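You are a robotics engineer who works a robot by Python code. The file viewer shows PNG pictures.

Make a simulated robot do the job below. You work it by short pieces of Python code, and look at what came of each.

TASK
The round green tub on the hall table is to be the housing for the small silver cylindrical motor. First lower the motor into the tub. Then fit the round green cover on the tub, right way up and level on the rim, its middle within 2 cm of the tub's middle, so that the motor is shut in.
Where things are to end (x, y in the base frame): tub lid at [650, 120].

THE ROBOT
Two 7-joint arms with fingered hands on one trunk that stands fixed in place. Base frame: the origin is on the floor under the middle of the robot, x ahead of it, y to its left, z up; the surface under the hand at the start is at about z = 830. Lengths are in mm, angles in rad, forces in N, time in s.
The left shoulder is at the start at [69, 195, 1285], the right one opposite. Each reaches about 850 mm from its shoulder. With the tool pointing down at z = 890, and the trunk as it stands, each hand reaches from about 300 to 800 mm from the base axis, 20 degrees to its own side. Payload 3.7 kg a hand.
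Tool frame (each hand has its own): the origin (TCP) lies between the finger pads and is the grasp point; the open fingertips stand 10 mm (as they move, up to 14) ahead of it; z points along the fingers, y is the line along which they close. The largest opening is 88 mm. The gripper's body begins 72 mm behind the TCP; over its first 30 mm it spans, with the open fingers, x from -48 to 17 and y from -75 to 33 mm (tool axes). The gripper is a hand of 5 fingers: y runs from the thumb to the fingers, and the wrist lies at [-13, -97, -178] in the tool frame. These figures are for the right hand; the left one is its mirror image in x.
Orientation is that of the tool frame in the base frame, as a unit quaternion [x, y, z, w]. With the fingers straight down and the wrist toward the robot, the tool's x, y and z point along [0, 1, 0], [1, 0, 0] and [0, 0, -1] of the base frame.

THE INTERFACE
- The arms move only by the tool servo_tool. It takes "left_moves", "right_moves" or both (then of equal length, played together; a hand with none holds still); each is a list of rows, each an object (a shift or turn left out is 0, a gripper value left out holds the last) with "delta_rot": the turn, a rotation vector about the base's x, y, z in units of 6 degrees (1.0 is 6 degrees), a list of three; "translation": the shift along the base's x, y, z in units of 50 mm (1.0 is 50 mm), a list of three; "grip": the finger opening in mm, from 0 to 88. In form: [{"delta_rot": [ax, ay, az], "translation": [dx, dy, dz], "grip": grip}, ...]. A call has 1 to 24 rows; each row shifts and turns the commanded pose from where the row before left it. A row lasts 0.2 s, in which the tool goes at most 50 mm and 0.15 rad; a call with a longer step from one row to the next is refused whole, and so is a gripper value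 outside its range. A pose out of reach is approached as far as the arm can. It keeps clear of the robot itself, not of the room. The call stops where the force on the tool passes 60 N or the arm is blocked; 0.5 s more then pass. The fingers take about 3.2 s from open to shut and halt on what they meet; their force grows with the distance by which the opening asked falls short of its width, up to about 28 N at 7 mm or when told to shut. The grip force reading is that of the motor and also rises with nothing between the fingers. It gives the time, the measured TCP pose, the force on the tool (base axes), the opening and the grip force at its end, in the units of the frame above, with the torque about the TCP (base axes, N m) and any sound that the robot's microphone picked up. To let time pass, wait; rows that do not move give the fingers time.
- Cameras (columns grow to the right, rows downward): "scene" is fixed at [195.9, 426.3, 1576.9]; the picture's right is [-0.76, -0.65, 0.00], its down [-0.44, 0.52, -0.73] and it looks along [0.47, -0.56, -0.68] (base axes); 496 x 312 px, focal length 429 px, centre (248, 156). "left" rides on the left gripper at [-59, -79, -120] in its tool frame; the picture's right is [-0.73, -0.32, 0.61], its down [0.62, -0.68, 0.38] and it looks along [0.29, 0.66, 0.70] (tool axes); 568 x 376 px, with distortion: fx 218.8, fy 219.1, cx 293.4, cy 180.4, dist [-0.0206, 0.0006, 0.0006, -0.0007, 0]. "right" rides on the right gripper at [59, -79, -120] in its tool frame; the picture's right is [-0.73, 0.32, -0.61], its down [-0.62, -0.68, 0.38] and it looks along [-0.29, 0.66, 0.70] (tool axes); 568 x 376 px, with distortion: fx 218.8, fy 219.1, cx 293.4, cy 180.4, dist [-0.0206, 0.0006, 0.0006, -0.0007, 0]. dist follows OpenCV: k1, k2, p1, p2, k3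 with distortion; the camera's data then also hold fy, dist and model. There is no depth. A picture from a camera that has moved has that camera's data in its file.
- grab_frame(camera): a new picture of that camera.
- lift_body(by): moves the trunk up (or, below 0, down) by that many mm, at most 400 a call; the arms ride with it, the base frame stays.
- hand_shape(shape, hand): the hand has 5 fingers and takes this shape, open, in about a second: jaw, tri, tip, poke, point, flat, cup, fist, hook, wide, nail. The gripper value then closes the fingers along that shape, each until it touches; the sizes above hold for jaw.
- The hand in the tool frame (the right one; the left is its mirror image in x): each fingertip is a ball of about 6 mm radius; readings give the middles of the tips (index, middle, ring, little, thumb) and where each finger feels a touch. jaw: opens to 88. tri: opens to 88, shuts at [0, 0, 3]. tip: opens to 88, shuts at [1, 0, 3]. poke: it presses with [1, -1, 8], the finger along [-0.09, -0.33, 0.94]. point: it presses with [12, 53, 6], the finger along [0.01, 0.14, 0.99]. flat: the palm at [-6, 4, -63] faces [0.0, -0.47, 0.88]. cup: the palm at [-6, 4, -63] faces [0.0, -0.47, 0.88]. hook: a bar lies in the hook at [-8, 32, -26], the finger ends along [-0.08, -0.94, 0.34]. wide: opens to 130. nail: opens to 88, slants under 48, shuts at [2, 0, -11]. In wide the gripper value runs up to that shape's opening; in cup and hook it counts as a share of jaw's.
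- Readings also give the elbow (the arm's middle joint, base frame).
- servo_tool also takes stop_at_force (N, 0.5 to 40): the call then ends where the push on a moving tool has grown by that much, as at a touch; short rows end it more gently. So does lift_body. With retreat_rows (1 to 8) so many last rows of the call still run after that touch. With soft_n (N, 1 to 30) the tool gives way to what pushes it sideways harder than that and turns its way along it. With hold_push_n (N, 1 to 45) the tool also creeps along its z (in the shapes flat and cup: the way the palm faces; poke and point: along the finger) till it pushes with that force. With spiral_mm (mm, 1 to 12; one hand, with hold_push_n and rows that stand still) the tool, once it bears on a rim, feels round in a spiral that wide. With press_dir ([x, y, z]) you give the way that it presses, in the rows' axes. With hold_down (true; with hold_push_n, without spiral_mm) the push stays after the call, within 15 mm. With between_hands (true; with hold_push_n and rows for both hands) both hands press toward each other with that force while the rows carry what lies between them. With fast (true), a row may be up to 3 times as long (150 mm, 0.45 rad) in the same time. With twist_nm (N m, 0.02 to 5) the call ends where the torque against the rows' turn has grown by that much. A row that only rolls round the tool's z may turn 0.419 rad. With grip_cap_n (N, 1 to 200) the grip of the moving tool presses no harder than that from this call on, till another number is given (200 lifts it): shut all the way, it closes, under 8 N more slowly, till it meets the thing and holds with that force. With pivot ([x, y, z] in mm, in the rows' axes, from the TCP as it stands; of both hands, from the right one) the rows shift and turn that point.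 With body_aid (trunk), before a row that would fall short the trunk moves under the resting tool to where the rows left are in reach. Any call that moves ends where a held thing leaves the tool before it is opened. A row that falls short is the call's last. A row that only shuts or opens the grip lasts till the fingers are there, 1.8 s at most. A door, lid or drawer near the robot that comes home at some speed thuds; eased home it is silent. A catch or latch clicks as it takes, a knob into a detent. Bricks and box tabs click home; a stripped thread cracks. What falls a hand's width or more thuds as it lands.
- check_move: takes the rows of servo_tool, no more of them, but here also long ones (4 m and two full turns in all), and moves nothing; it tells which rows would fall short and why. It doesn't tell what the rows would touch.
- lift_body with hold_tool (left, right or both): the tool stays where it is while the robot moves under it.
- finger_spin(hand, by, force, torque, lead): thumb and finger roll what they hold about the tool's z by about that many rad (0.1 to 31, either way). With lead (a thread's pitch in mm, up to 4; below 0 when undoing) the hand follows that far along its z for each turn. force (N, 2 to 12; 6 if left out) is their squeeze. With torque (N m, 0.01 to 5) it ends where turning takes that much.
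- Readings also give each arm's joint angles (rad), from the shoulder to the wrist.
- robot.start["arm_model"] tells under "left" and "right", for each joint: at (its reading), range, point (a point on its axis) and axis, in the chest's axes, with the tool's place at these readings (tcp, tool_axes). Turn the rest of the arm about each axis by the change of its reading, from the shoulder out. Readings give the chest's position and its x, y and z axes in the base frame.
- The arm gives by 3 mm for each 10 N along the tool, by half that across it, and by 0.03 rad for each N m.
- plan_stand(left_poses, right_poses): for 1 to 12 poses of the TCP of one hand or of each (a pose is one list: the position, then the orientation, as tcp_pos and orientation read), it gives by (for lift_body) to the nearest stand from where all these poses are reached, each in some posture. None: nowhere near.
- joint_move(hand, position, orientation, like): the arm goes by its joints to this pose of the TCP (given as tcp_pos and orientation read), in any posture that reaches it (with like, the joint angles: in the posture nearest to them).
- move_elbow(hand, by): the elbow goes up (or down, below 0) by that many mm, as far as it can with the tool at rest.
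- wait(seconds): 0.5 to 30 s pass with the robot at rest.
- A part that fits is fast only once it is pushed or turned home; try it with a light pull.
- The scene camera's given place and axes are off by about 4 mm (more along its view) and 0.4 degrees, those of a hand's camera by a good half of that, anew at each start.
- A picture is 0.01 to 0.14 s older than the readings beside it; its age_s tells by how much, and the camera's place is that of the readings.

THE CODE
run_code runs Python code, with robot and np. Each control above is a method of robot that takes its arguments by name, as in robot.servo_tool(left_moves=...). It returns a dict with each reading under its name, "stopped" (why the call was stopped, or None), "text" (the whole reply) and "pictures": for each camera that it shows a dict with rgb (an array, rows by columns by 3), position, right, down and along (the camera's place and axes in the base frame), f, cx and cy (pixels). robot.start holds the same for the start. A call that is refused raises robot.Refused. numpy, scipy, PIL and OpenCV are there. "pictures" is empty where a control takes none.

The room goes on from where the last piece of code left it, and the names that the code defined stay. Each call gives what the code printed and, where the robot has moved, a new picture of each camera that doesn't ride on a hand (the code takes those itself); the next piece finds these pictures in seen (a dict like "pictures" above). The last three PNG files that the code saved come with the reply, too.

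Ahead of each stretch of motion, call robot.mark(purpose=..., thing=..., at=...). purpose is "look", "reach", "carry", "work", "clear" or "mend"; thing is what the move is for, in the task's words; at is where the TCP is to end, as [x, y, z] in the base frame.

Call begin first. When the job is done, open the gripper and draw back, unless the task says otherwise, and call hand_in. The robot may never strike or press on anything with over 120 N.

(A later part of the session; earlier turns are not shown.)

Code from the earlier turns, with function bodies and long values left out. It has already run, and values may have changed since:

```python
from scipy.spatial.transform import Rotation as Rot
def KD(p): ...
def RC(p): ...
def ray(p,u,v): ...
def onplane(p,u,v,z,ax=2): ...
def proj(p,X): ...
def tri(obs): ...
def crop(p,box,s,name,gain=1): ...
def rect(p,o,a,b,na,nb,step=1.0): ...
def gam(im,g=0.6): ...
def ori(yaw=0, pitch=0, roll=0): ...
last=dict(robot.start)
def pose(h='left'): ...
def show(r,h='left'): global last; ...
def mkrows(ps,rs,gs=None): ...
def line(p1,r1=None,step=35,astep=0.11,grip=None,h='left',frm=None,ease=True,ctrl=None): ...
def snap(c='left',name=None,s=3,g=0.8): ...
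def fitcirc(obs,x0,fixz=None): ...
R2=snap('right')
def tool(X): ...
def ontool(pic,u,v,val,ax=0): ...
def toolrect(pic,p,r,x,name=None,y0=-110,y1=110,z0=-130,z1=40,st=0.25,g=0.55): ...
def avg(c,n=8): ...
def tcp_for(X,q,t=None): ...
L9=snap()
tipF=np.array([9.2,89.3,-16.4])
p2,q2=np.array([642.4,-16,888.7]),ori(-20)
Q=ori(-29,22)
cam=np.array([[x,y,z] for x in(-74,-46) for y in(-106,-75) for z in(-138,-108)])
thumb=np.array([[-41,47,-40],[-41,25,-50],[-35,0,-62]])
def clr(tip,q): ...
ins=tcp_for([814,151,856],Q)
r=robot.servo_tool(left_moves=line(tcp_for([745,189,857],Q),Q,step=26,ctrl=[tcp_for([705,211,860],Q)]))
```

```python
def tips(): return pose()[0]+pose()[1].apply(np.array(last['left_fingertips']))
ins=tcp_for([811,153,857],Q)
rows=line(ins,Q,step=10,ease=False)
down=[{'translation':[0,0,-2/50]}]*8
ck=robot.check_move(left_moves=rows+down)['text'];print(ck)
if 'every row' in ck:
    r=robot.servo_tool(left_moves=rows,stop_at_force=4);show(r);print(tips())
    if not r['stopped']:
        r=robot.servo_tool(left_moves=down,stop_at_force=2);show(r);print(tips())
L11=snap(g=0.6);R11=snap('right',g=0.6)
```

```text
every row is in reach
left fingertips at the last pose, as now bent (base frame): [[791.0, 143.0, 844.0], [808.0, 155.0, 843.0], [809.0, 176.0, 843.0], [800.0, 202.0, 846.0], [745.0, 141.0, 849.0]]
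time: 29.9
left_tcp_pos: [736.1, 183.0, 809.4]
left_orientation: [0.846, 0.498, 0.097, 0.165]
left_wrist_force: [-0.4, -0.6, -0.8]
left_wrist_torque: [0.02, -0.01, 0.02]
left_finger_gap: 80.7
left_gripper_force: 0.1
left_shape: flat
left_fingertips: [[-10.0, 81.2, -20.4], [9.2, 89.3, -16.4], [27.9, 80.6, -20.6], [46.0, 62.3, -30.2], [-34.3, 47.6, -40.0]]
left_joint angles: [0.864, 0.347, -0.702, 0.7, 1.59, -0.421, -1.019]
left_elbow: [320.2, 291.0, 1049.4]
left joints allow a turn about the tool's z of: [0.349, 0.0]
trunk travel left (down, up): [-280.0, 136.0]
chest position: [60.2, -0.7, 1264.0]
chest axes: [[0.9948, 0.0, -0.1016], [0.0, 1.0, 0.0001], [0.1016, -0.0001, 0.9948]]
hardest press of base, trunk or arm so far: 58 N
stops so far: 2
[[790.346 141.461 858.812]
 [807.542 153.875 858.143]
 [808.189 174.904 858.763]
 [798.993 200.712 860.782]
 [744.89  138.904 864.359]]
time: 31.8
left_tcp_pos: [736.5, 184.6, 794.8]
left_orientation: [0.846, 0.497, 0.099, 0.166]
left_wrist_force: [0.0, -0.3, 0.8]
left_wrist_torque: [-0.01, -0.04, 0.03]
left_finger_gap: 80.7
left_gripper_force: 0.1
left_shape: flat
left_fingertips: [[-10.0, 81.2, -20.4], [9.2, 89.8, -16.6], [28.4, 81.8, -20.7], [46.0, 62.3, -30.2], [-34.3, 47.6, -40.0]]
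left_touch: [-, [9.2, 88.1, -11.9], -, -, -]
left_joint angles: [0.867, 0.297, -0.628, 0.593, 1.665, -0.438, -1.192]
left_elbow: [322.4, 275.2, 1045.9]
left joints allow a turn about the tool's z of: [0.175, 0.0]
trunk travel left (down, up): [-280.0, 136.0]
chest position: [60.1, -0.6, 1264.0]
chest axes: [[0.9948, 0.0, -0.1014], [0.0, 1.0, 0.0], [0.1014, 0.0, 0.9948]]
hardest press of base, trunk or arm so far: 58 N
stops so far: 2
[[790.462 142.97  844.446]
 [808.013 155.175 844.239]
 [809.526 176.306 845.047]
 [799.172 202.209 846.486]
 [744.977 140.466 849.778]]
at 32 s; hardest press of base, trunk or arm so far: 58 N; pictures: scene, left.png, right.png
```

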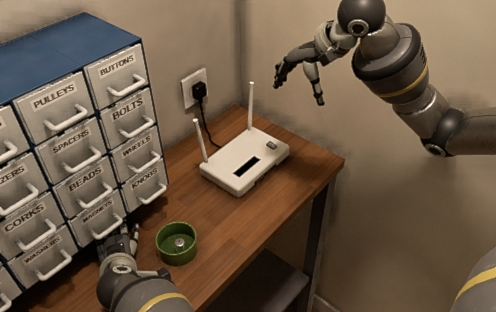

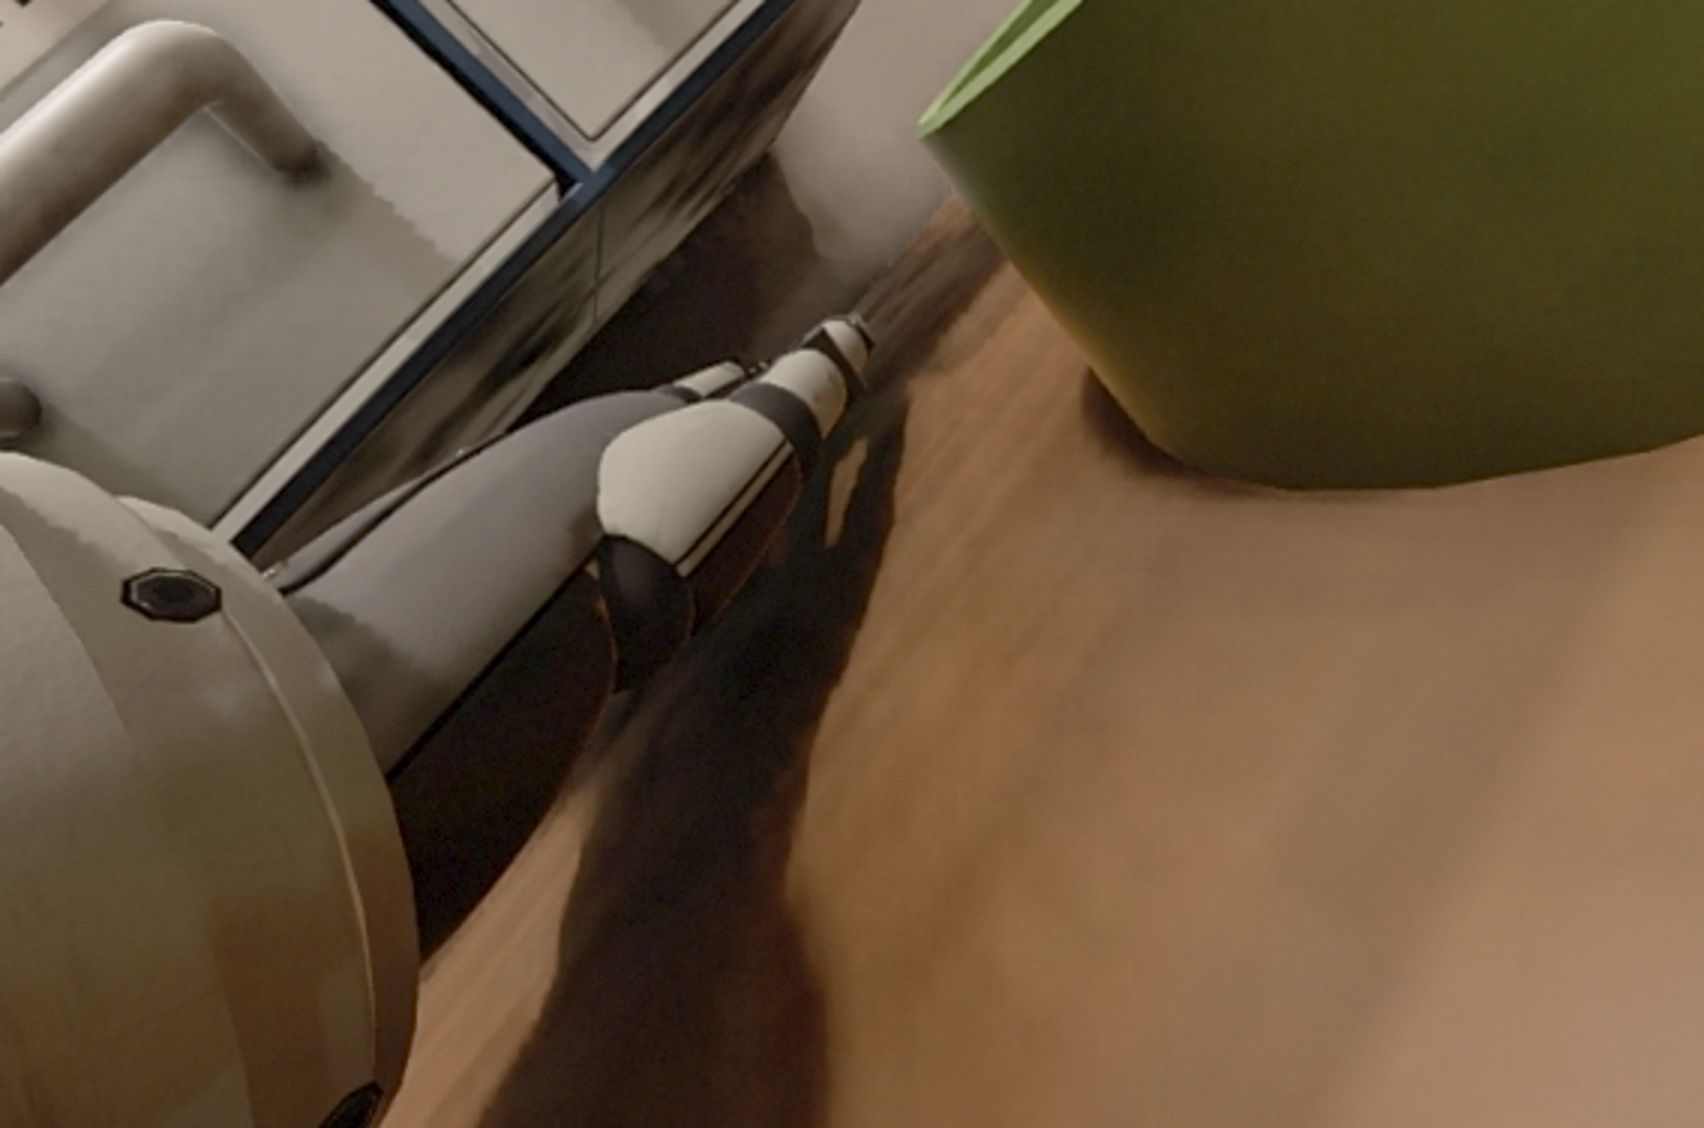

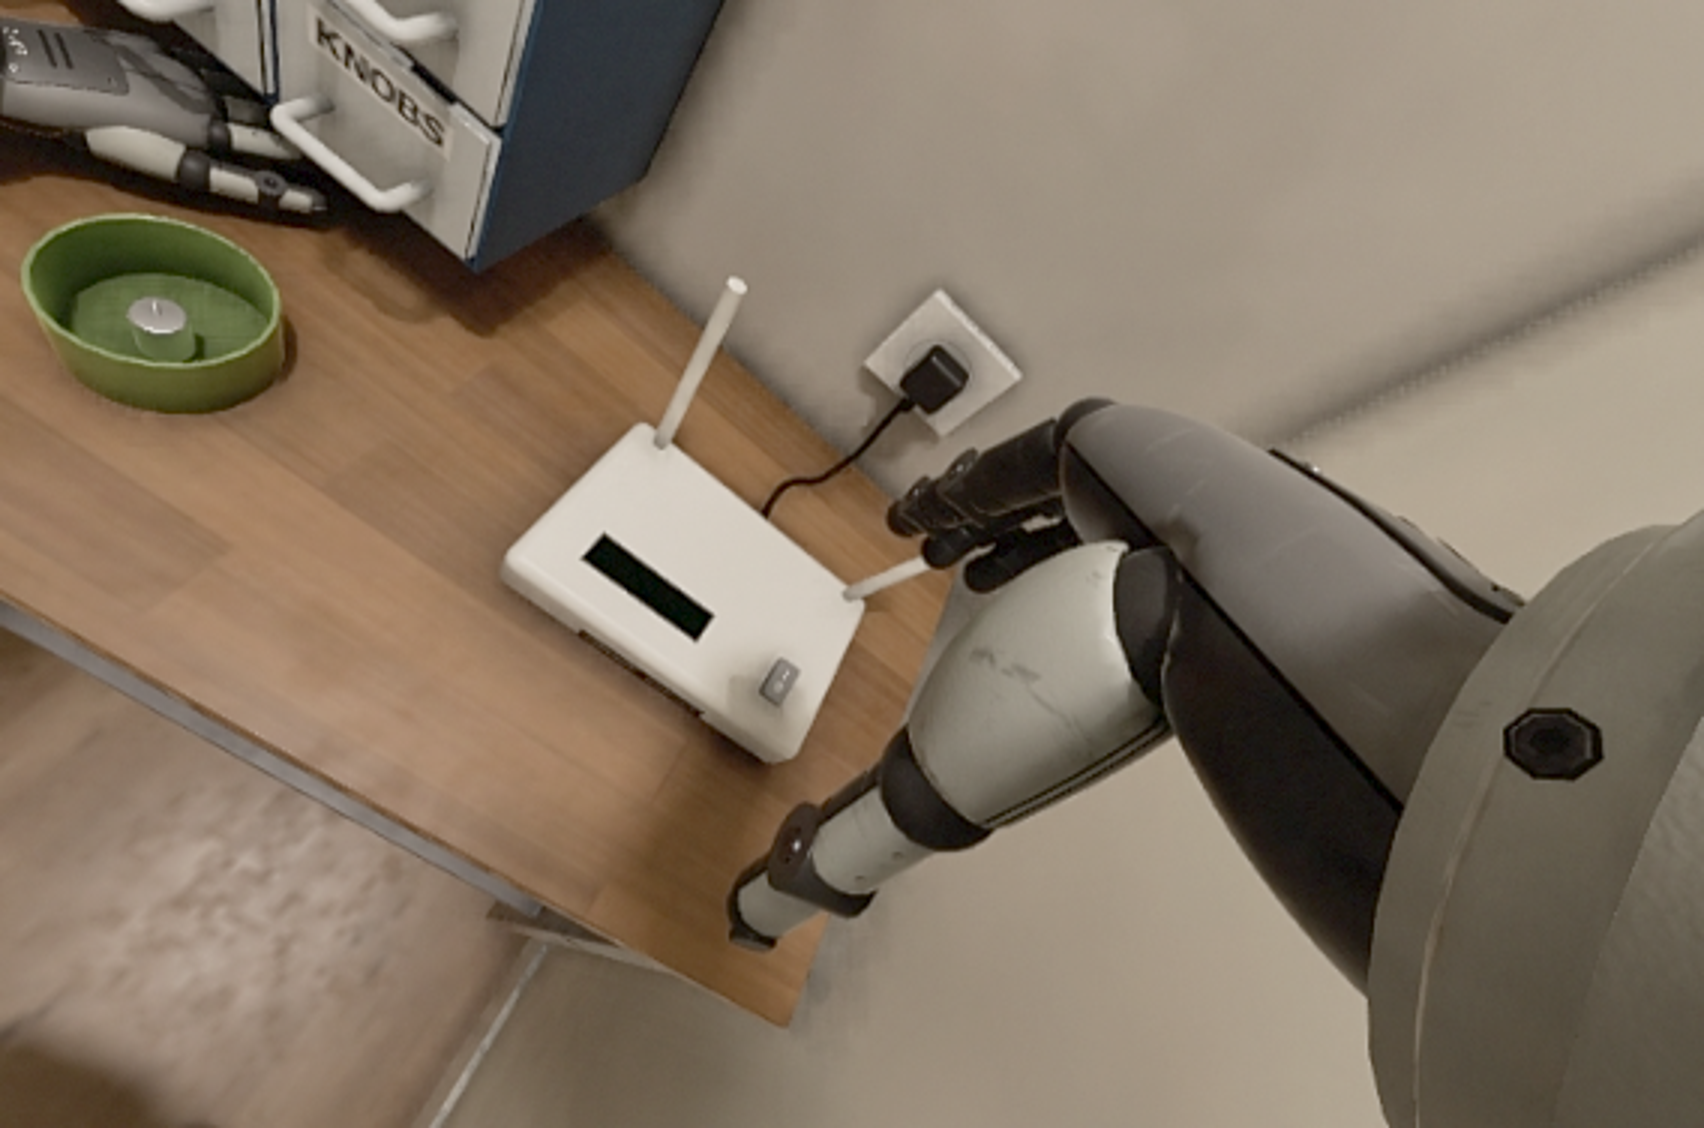

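```python
def tippath(pts,yaws,pitch=22):
    p,q=pose();t0=p+q.apply(tipF)
    rs=[q]+[Rot.from_euler('z',y-yaws[0],degrees=True)*q for y in yaws[1:]]
    ps=[p]+[np.array([x,y,t0[2]])-r.apply(tipF) for (x,y),r in zip(pts,rs[1:])]
    return mkrows(ps,rs)
robot.mark(purpose='work',thing='round green cover',at=[float(v) for v in tcp_for([625,228,842],ori(-20,22))])
t0=tips()[1][:2];d=np.array([-0.9,0.435])
pts=[t0+d*s for s in(0,0,0,0,3,9,17,26,35,44,53,60)]
r=robot.servo_tool(left_moves=tippath(pts,[-29]*13),hold_push_n=3);show(r);print(tips())
L12=snap(g=0.6);R12=snap('right',g=0.6);S12=snap('scene',g=0.6)
```

```text
time: 34.7
left_tcp_pos: [683.6, 210.7, 794.0]
left_orientation: [0.846, 0.498, 0.101, 0.164]
left_wrist_force: [0.2, -0.1, 1.7]
left_wrist_torque: [-0.06, -0.18, -0.02]
left_finger_gap: 80.7
left_gripper_force: 0.1
left_shape: flat
left_fingertips: [[-10.0, 81.2, -20.4], [9.3, 89.2, -16.1], [28.4, 81.8, -20.7], [46.0, 62.3, -30.2], [-34.3, 47.6, -40.0]]
left_touch: [-, [8.2, 87.7, -11.7], [27.7, 80.7, -15.5], -, -]
left_joint angles: [0.686, 0.518, -0.723, 1.009, 1.477, -0.365, -0.815]
left_elbow: [263.0, 340.8, 1024.8]
left joints allow a turn about the tool's z of: [0.698, 0.0]
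trunk travel left (down, up): [-280.0, 136.0]
chest position: [59.9, -0.7, 1264.1]
chest axes: [[0.9949, 0.0, -0.1013], [0.0, 1.0, 0.0001], [0.1013, -0.0001, 0.9949]]
hardest press of base, trunk or arm so far: 58 N
stops so far: 2
[[737.624 168.963 843.488]
 [754.872 181.486 842.674]
 [756.595 202.346 844.282]
 [746.169 228.214 845.843]
 [692.14  166.306 848.758]]
at 35 s; hardest press of base, trunk or arm so far: 58 N; pictures: scene, left.png, right.png, scene.png
```

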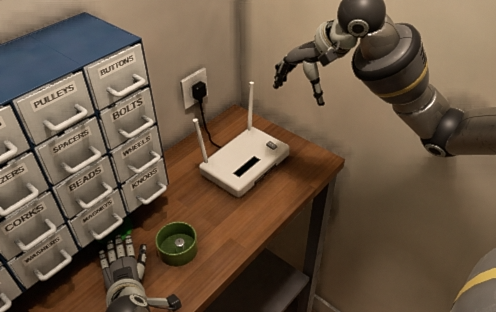

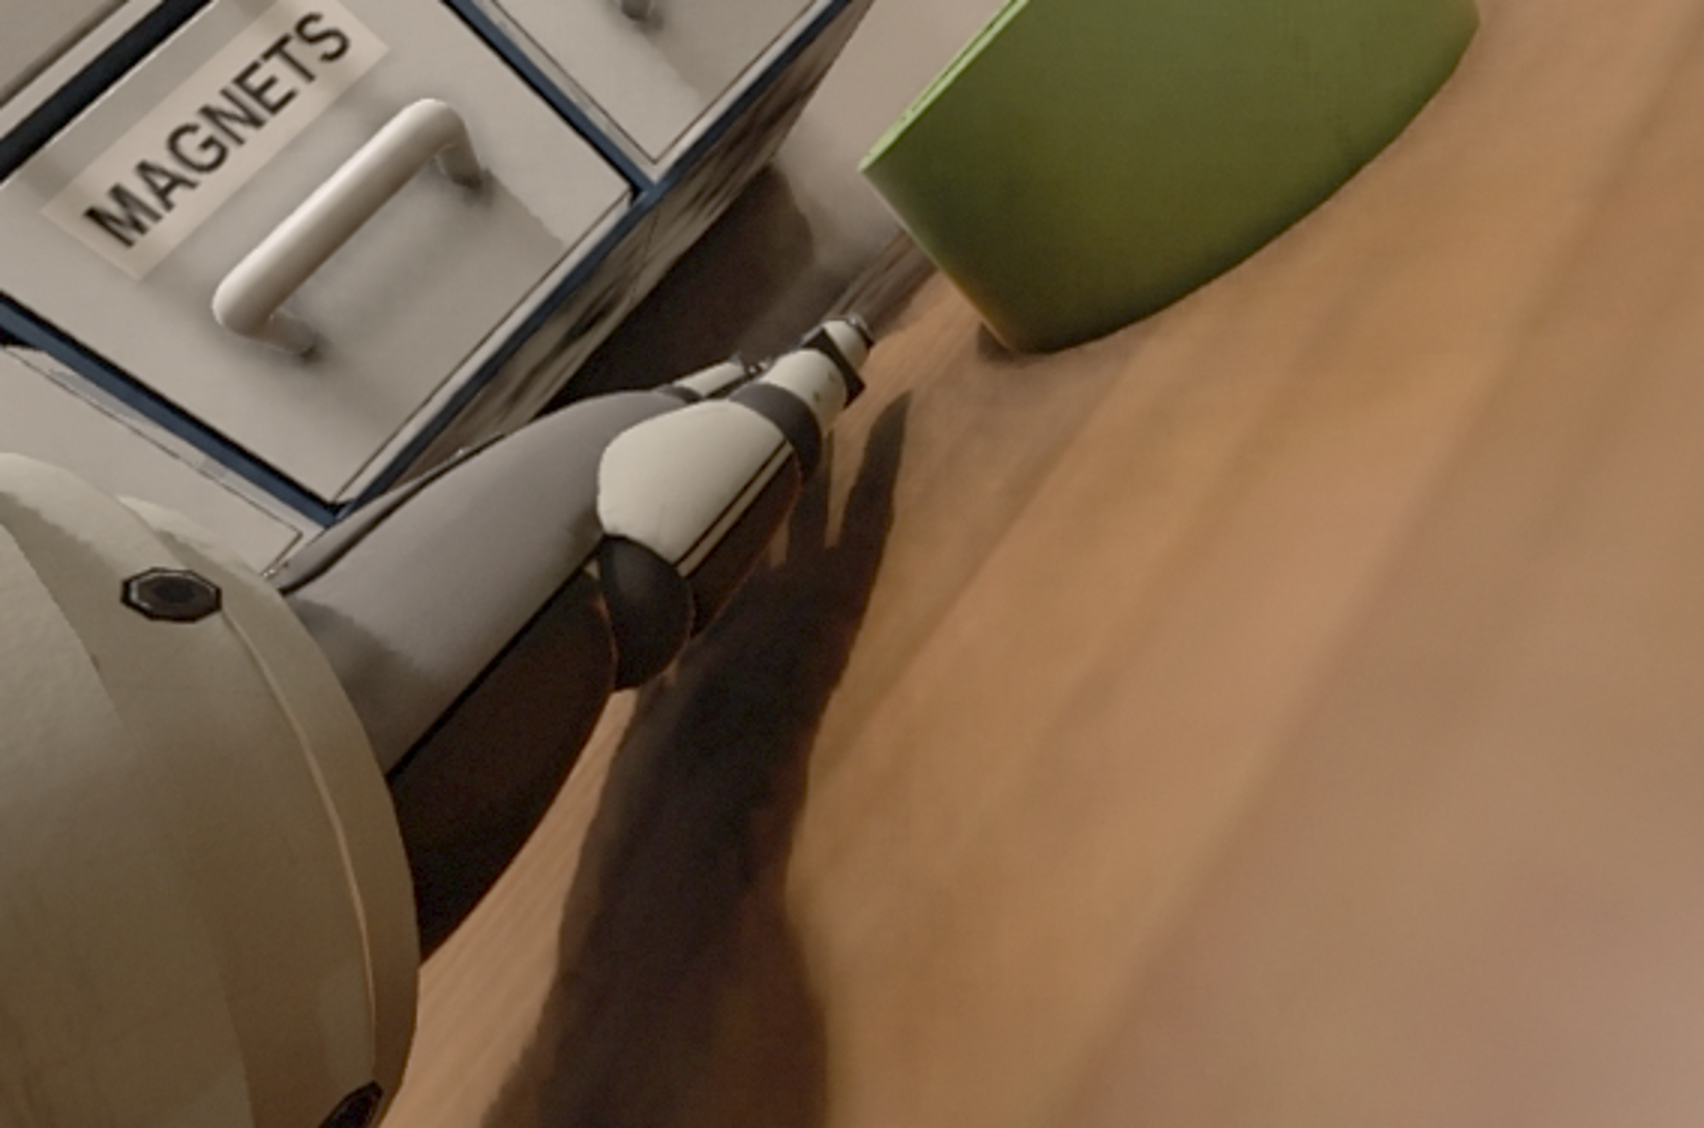

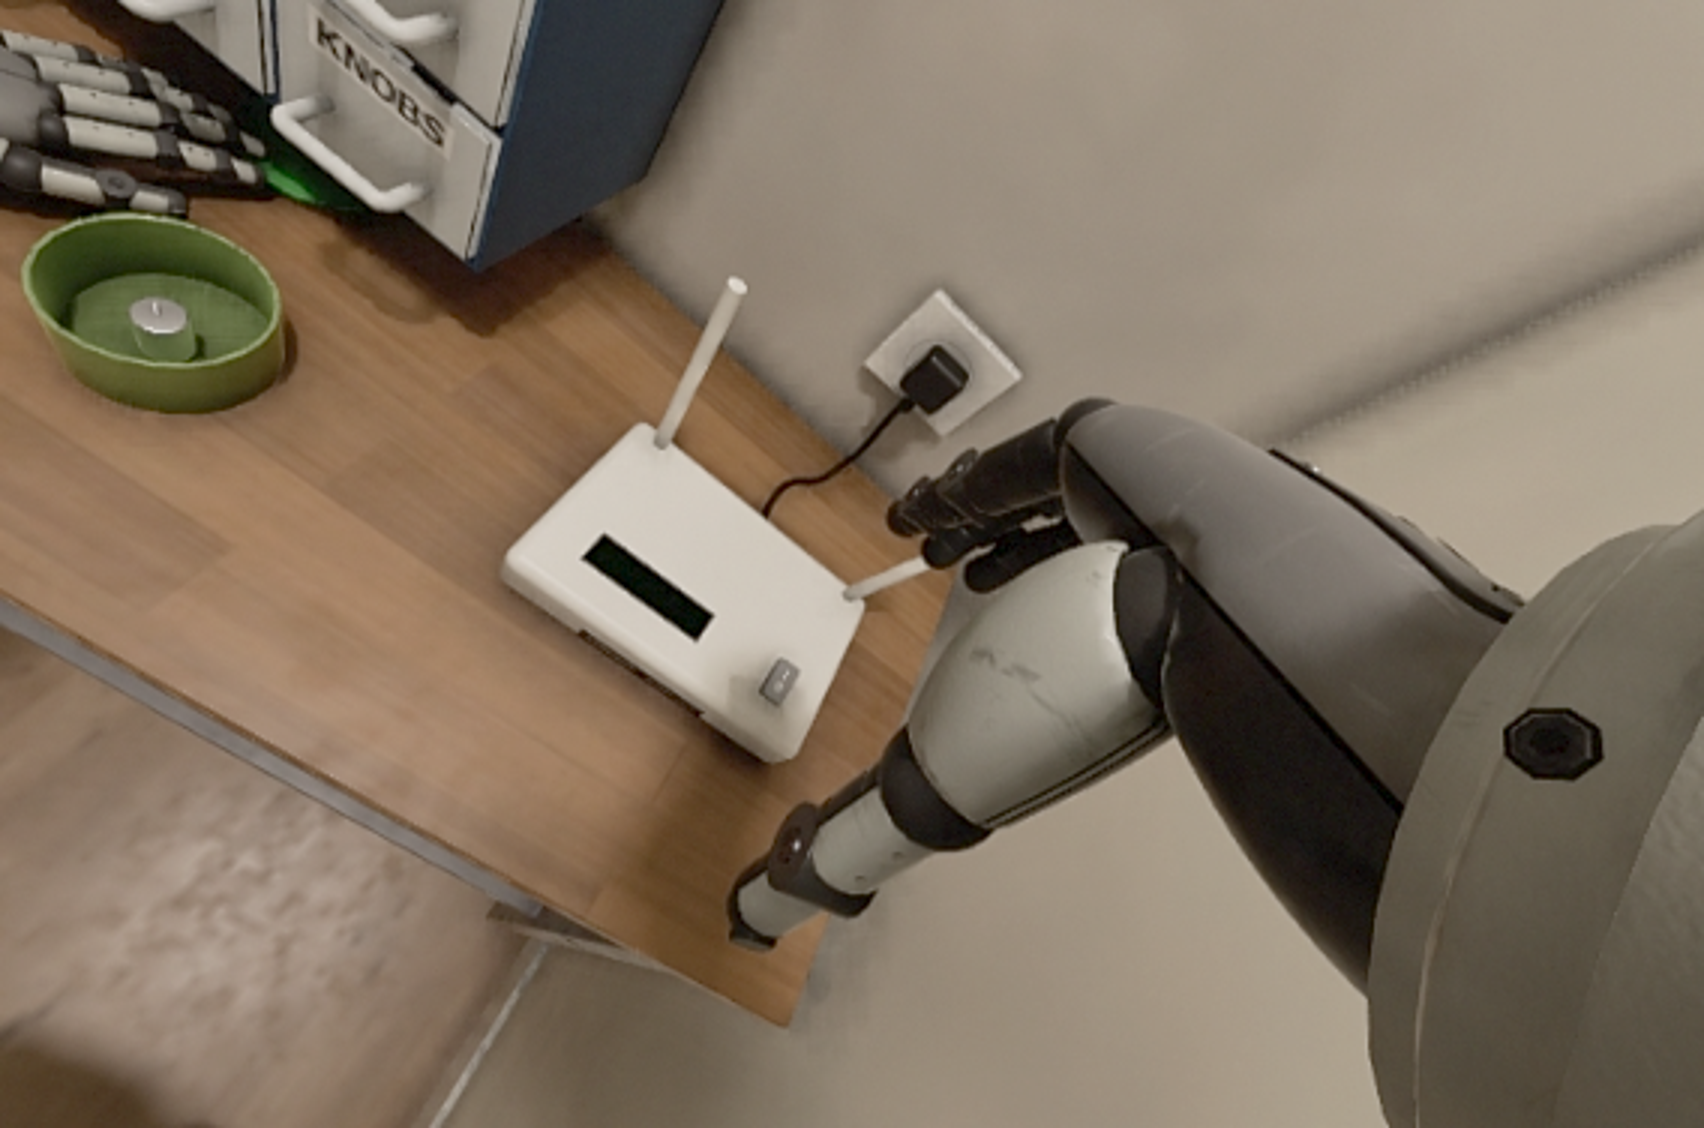

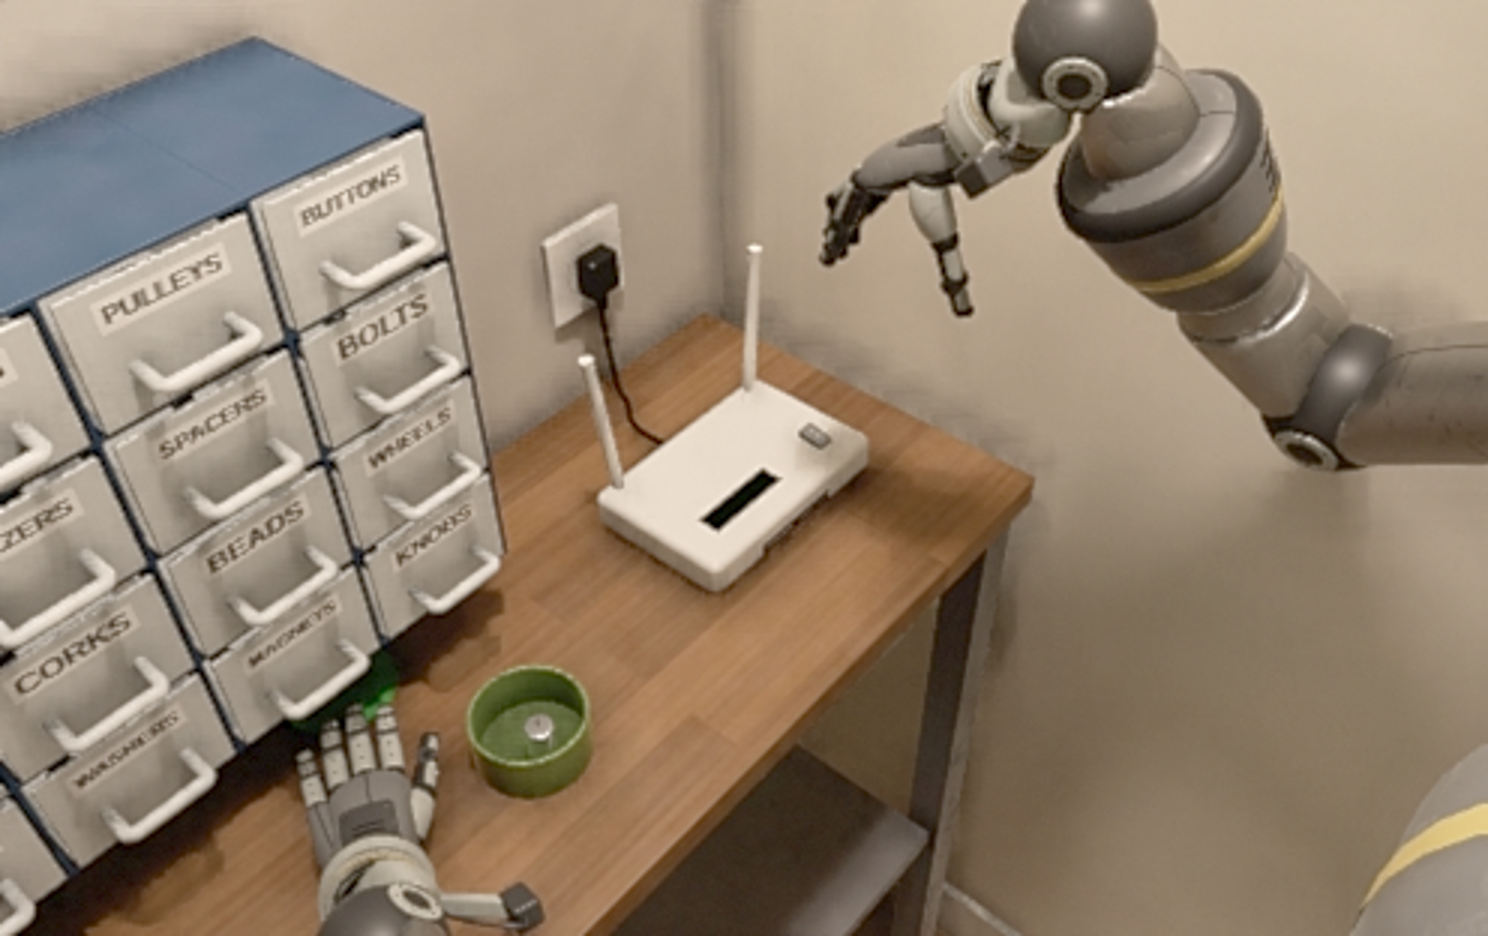

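```python
t0=tips()[1][:2]
pts=[t0+d*s for s in(0,4,12,22,33,44,55,66,76,83)]
r=robot.servo_tool(left_moves=tippath(pts,[-29]*5+[-28.5,-28,-27.3,-26.5,-25.7,-25]),hold_push_n=3);show(r);print(tips())
R13=avg('right',4);S13=avg('scene',4)
crop(R13,(0,0,140,140),8,'a.png',1.5);crop(S13,(60,200,220,312),8,'b.png',1.5)
```

```text
time: 37.3
left_tcp_pos: [607.3, 240.8, 797.7]
left_orientation: [0.828, 0.527, 0.105, 0.162]
left_wrist_force: [1.0, -0.2, 4.2]
left_wrist_torque: [-0.07, -0.18, 0.0]
left_finger_gap: 80.7
left_gripper_force: 0.0
left_shape: flat
left_fingertips: [[-10.0, 81.2, -20.4], [9.3, 86.6, -14.6], [27.2, 80.5, -18.6], [46.0, 62.3, -30.2], [-34.3, 47.6, -40.0]]
left_touch: [-, [8.2, 86.4, -10.4], -, -, -]
left_joint angles: [0.412, 0.702, -0.614, 1.395, 1.047, -0.314, -0.318]
left_elbow: [186.4, 396.8, 1017.5]
left joints allow a turn about the tool's z of: [0.0, -1.92]
trunk travel left (down, up): [-280.0, 136.0]
chest position: [59.8, -0.8, 1264.1]
chest axes: [[0.9949, 0.0, -0.1011], [0.0, 1.0, 0.0002], [0.1011, -0.0002, 0.9949]]
hardest press of base, trunk or arm so far: 58 N
stops so far: 2
[[664.108 203.088 847.301]
 [678.792 217.545 844.039]
 [679.87  236.79  845.487]
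 [668.568 262.795 849.389]
 [618.918 197.339 852.64 ]]
at 37 s; hardest press of base, trunk or arm so far: 58 N; pictures: scene, a.png, b.png
```

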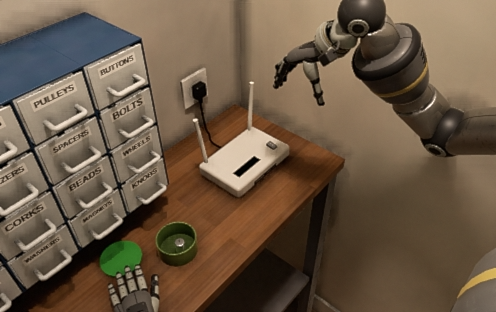

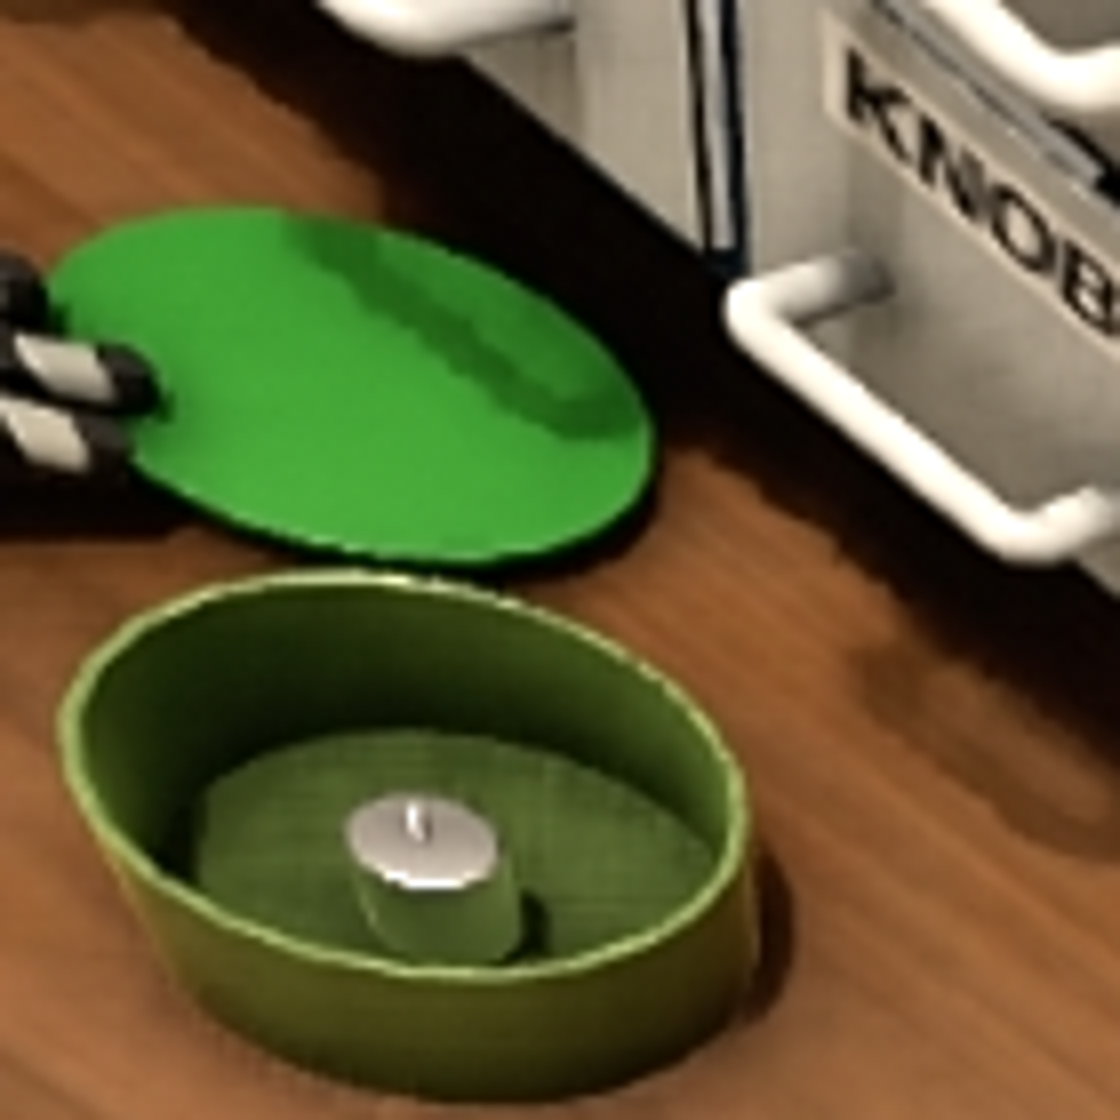

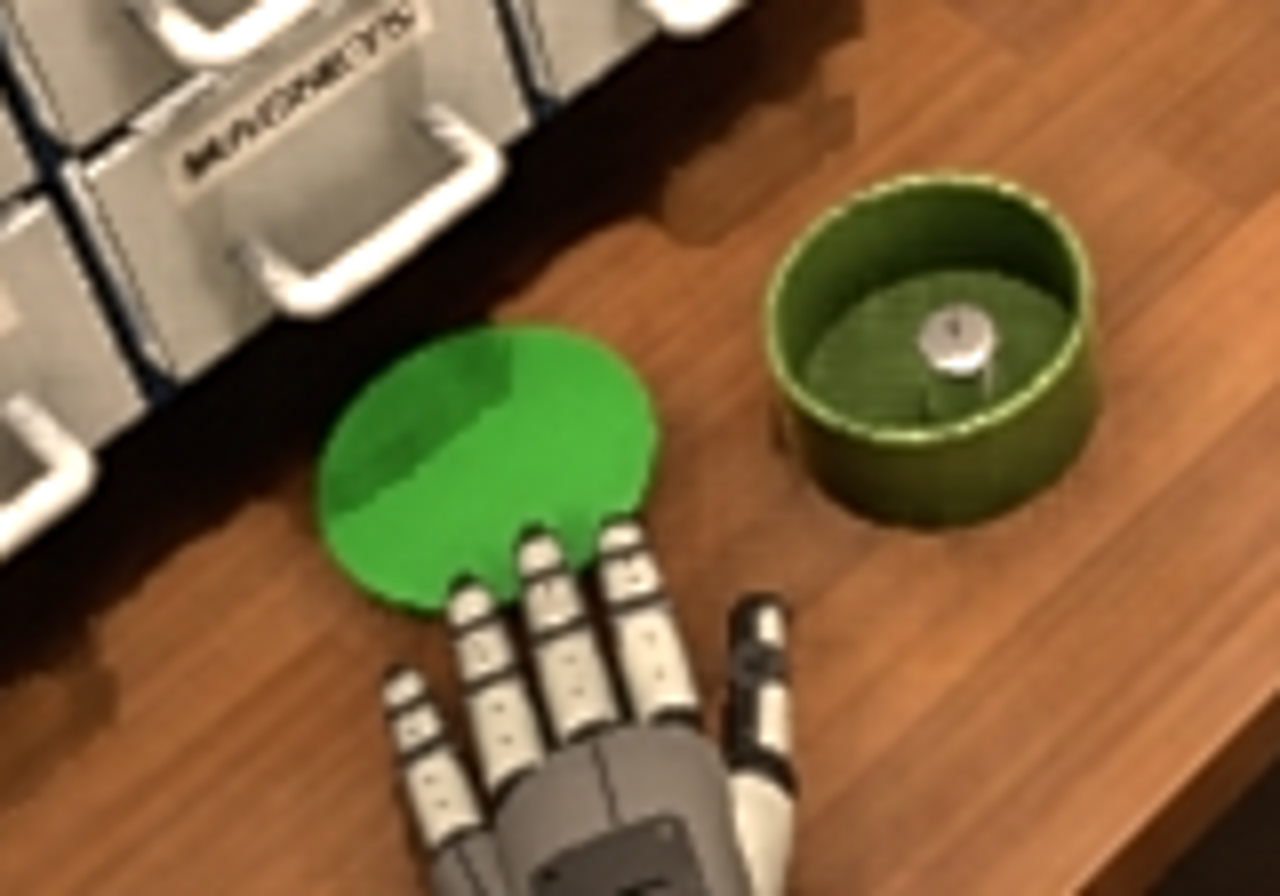

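```python
cR=[(R13,u/8,v/8) for u,v in[(60,265),(130,222),(240,207),(400,228),(520,280),(615,360),(654,440),(630,505),(550,547),(440,560),(300,540),(180,495)]]
print('cover',fitcirc(cR,[710,210,839,43],839))
tR=[(R13,u/8,v/8) for u,v in[(70,740),(110,655),(220,593),(350,577),(500,602),(650,680),(730,780),(735,860),(670,935),(500,973),(300,945),(140,865)]]
print('tub',fitcirc(tR,[640,115,872,40],872.5))
p,q=pose();tp=np.array([9.3,87.5,-15.])
t0=p+q.apply(tp);t1=np.array([598,238,t0[2]]);q1=ori(-17,17)
u=np.array([0,0,.05,.15,.28,.42,.56,.70,.83,.94,1])
rv=(q1*q.inv()).as_rotvec();rs=[Rot.from_rotvec(rv*x)*q for x in u];ps=[t0+(t1-t0)*x-r.apply(tp) for x,r in zip(u,rs)]
rows=mkrows(ps,rs);ck=robot.check_move(left_moves=rows)['text'];print(ck)
if 'every row' in ck:
    robot.mark(purpose='work',thing='round green cover',at=[float(v) for v in ps[-1]])
    r=robot.servo_tool(left_moves=rows,hold_push_n=3);show(r);print(tips())
S14=avg('scene',4);crop(S14,(60,200,220,312),8,'b.png',1.5);R14=snap('right')
```

```text
cover (array([711.263, 210.156, 839.034,  42.188]), array([-0.69 , -0.475, -0.283,  1.016,  0.628, -0.432, -0.207, -0.242, -0.439, -0.023,  0.403,  0.744]))
tub (array([640.504, 116.72 , 870.007,  39.485]), array([ 0.156, -0.23 ,  0.19 ,  0.535,  0.148, -0.904, -0.547,  0.479,  1.056, -0.277, -0.696,  0.09 ]))
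every row is in reach
left fingertips at the last pose, as now bent (base frame): [[584.0, 223.0, 845.0], [597.0, 239.0, 840.0], [595.0, 258.0, 842.0], [581.0, 282.0, 849.0], [541.0, 211.0, 854.0]]
time: 39.7
left_tcp_pos: [517.6, 253.6, 795.0]
left_orientation: [0.796, 0.588, 0.087, 0.118]
left_wrist_force: [-0.8, 0.4, 0.4]
left_wrist_torque: [0.01, 0.01, -0.04]
left_finger_gap: 80.7
left_gripper_force: 0.1
left_shape: flat
left_fingertips: [[-10.0, 81.2, -20.4], [9.0, 89.0, -16.4], [27.7, 81.8, -20.0], [46.0, 62.3, -30.2], [-34.3, 47.6, -40.0]]
left_joint angles: [0.03, 0.646, -0.272, 1.747, 0.557, -0.545, 0.049]
left_elbow: [88.9, 390.6, 988.9]
left joints allow a turn about the tool's z of: [0.349, -1.047]
trunk travel left (down, up): [-280.0, 136.0]
chest position: [60.0, -0.7, 1264.0]
chest axes: [[0.9949, 0.0, -0.1014], [0.0, 1.0, 0.0001], [0.1014, -0.0001, 0.9949]]
hardest press of base, trunk or arm so far: 58 N
stops so far: 2
[[583.289 222.946 838.068]
 [597.118 238.57  836.496]
 [595.032 258.777 837.849]
 [579.747 282.625 841.953]
 [539.979 210.846 847.091]]
at 40 s; hardest press of base, trunk or arm so far: 58 N; pictures: scene, b.png, right.png
```

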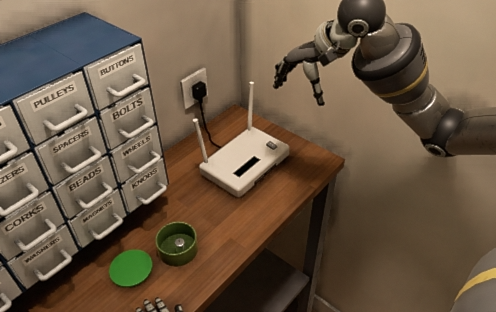

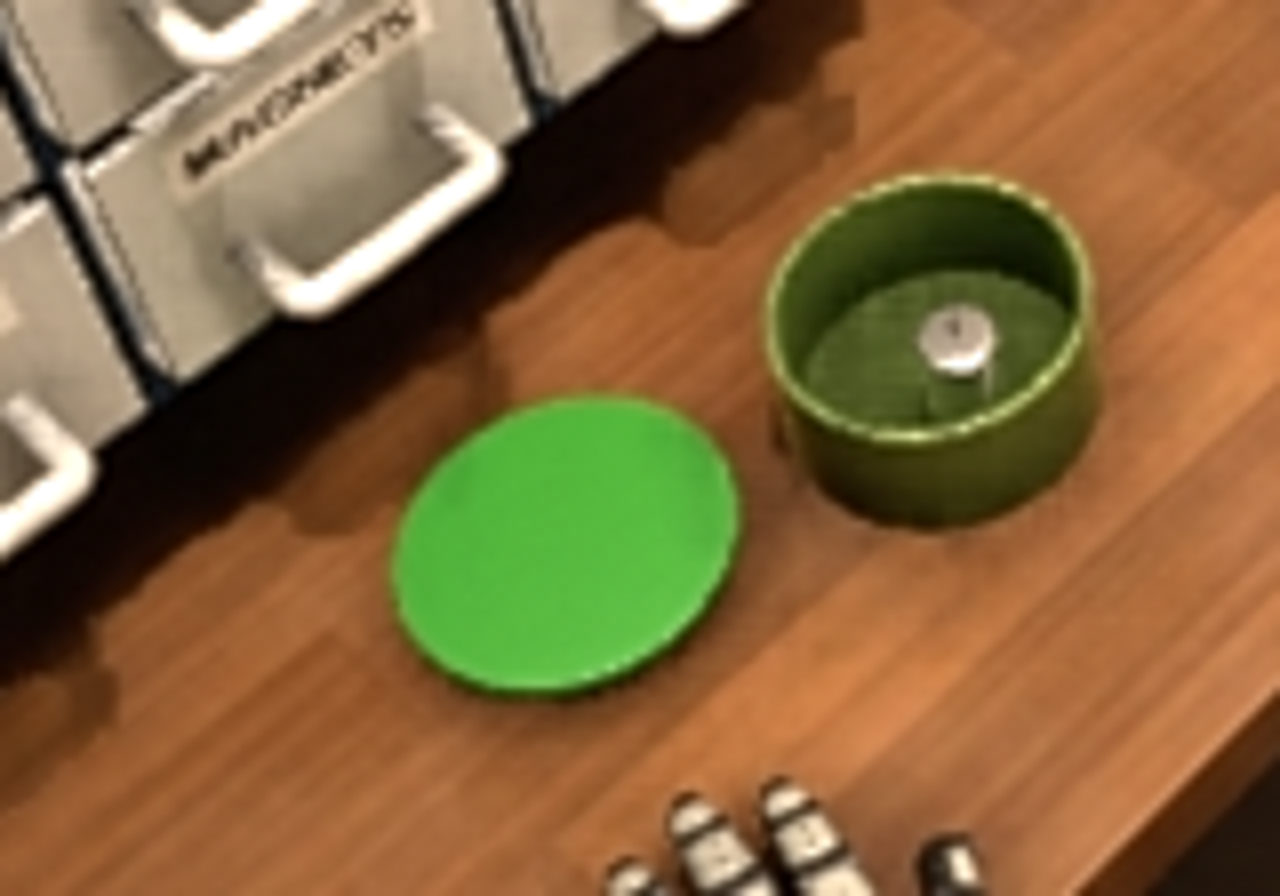

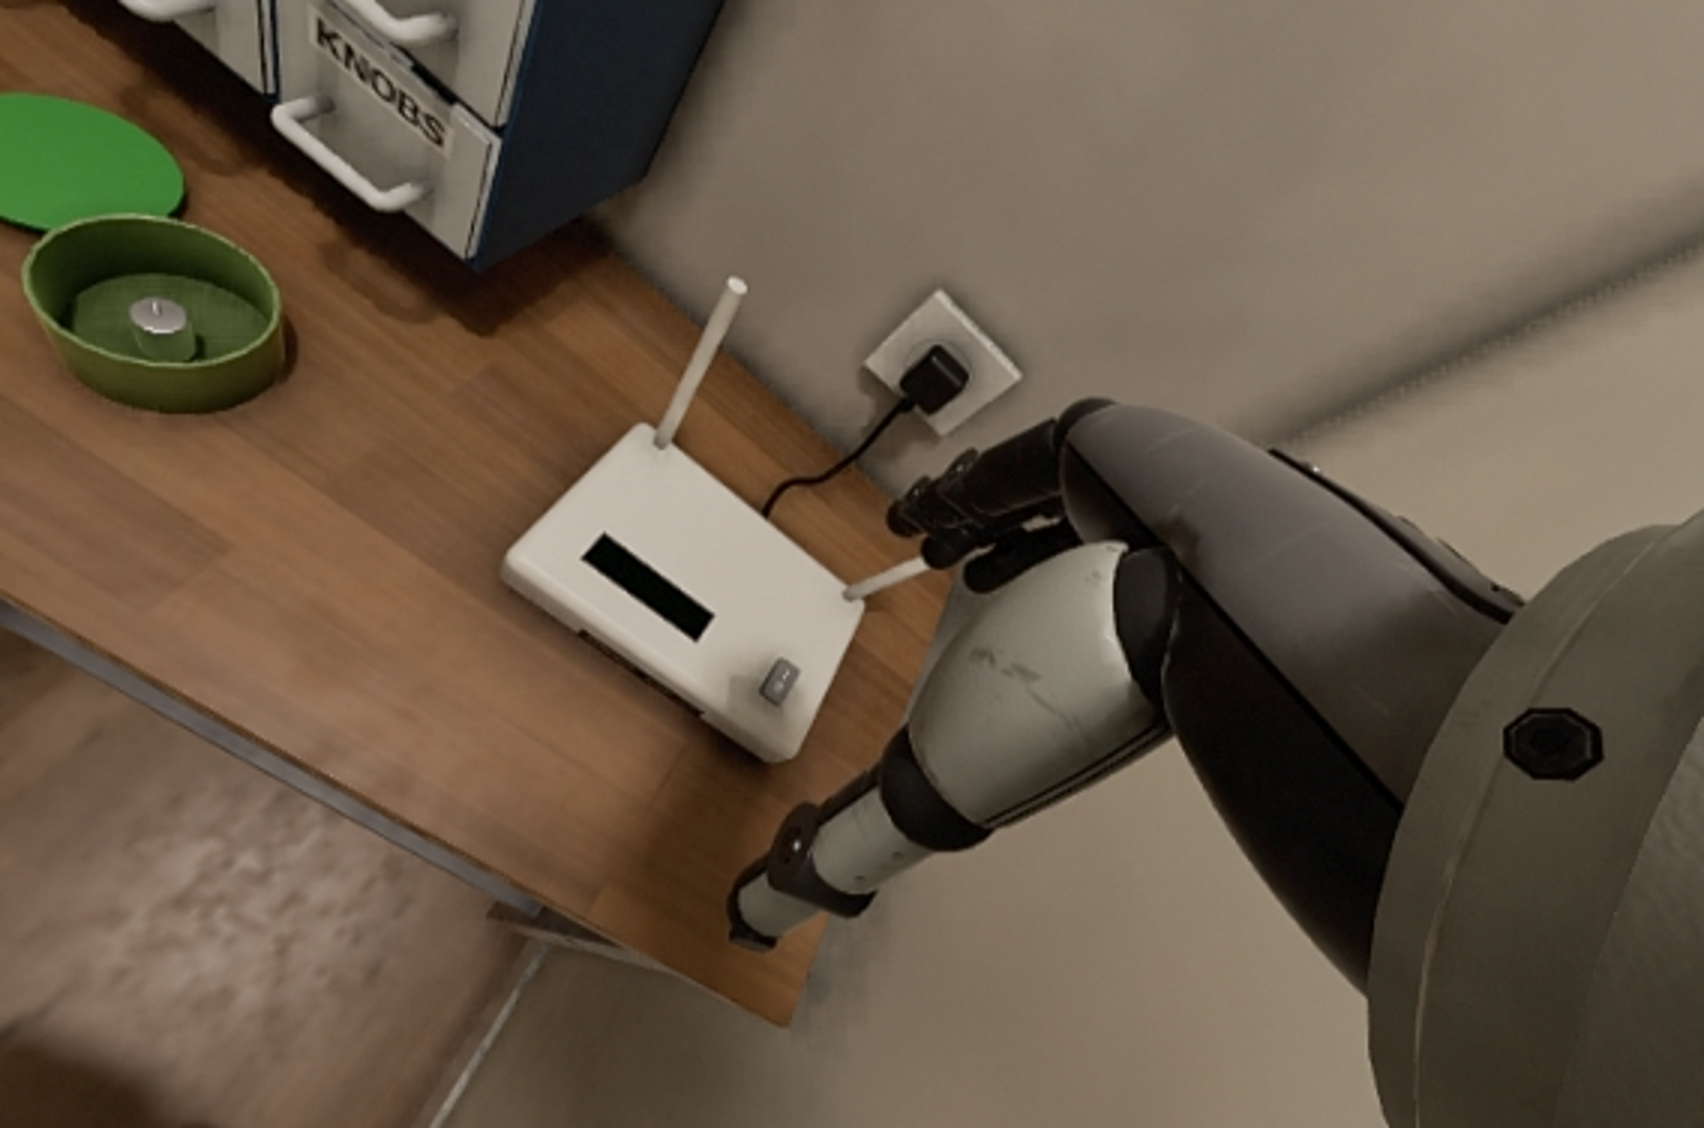

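```python
L14=avg('left',4);crop(L14,(230,60,380,180),9,'a.png',1.4)
robot.mark(purpose='reach',thing='round green cover',at=[676,212,840])
show(robot.servo_tool(left_moves=line([615,205,872],ori(12,3),step=28,astep=0.1,ctrl=[[540,243,840]])))
show(robot.hand_shape(shape='wide',hand='left'))
L15=snap();R15=snap('right')
```

```text
time: 41.7
left_tcp_pos: [614.6, 204.1, 873.6]
left_orientation: [0.629, 0.777, 0.02, 0.014]
left_wrist_force: [-0.4, 0.4, 0.1]
left_wrist_torque: [-0.01, 0.01, 0.0]
left_finger_gap: 80.7
left_gripper_force: 0.1
left_shape: flat
left_fingertips: [[-10.0, 81.2, -20.4], [9.0, 89.0, -16.4], [27.7, 81.8, -20.0], [46.0, 62.3, -30.2], [-34.3, 47.6, -40.0]]
left_joint angles: [0.45, 0.236, -0.243, 1.644, 0.005, -1.3, 0.464]
left_elbow: [217.9, 266.8, 965.4]
left joints allow a turn about the tool's z of: [2.618, -2.443]
trunk travel left (down, up): [-280.0, 136.0]
chest position: [60.2, -0.7, 1264.0]
chest axes: [[0.9948, 0.0, -0.1016], [0.0, 1.0, 0.0001], [0.1016, -0.0001, 0.9948]]
hardest press of base, trunk or arm so far: 58 N
stops so far: 2
time: 42.6
left_tcp_pos: [614.5, 204.2, 873.6]
left_orientation: [0.63, 0.776, 0.02, 0.015]
left_wrist_force: [0.4, 0.9, 0.1]
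left_wrist_torque: [0.01, -0.02, 0.02]
left_finger_gap: 108.5
left_gripper_force: 0.1
left_shape: wide
left_fingertips: [[-5.0, 71.5, -13.5], [8.9, 73.4, -11.5], [23.1, 71.3, -16.2], [39.9, 65.3, -31.5], [-8.3, -62.0, -7.0]]
left_joint angles: [0.45, 0.236, -0.243, 1.644, 0.007, -1.299, 0.464]
left_elbow: [217.9, 266.8, 965.4]
trunk travel left (down, up): [-280.0, 136.0]
chest position: [60.1, -0.6, 1264.0]
chest axes: [[0.9948, 0.0, -0.1015], [0.0, 1.0, 0.0], [0.1015, 0.0, 0.9948]]
hardest press of base, trunk or arm so far: 58 N
stops so far: 2
at 43 s; hardest press of base, trunk or arm so far: 58 N; pictures: scene, a.png, left.png, right.png
```

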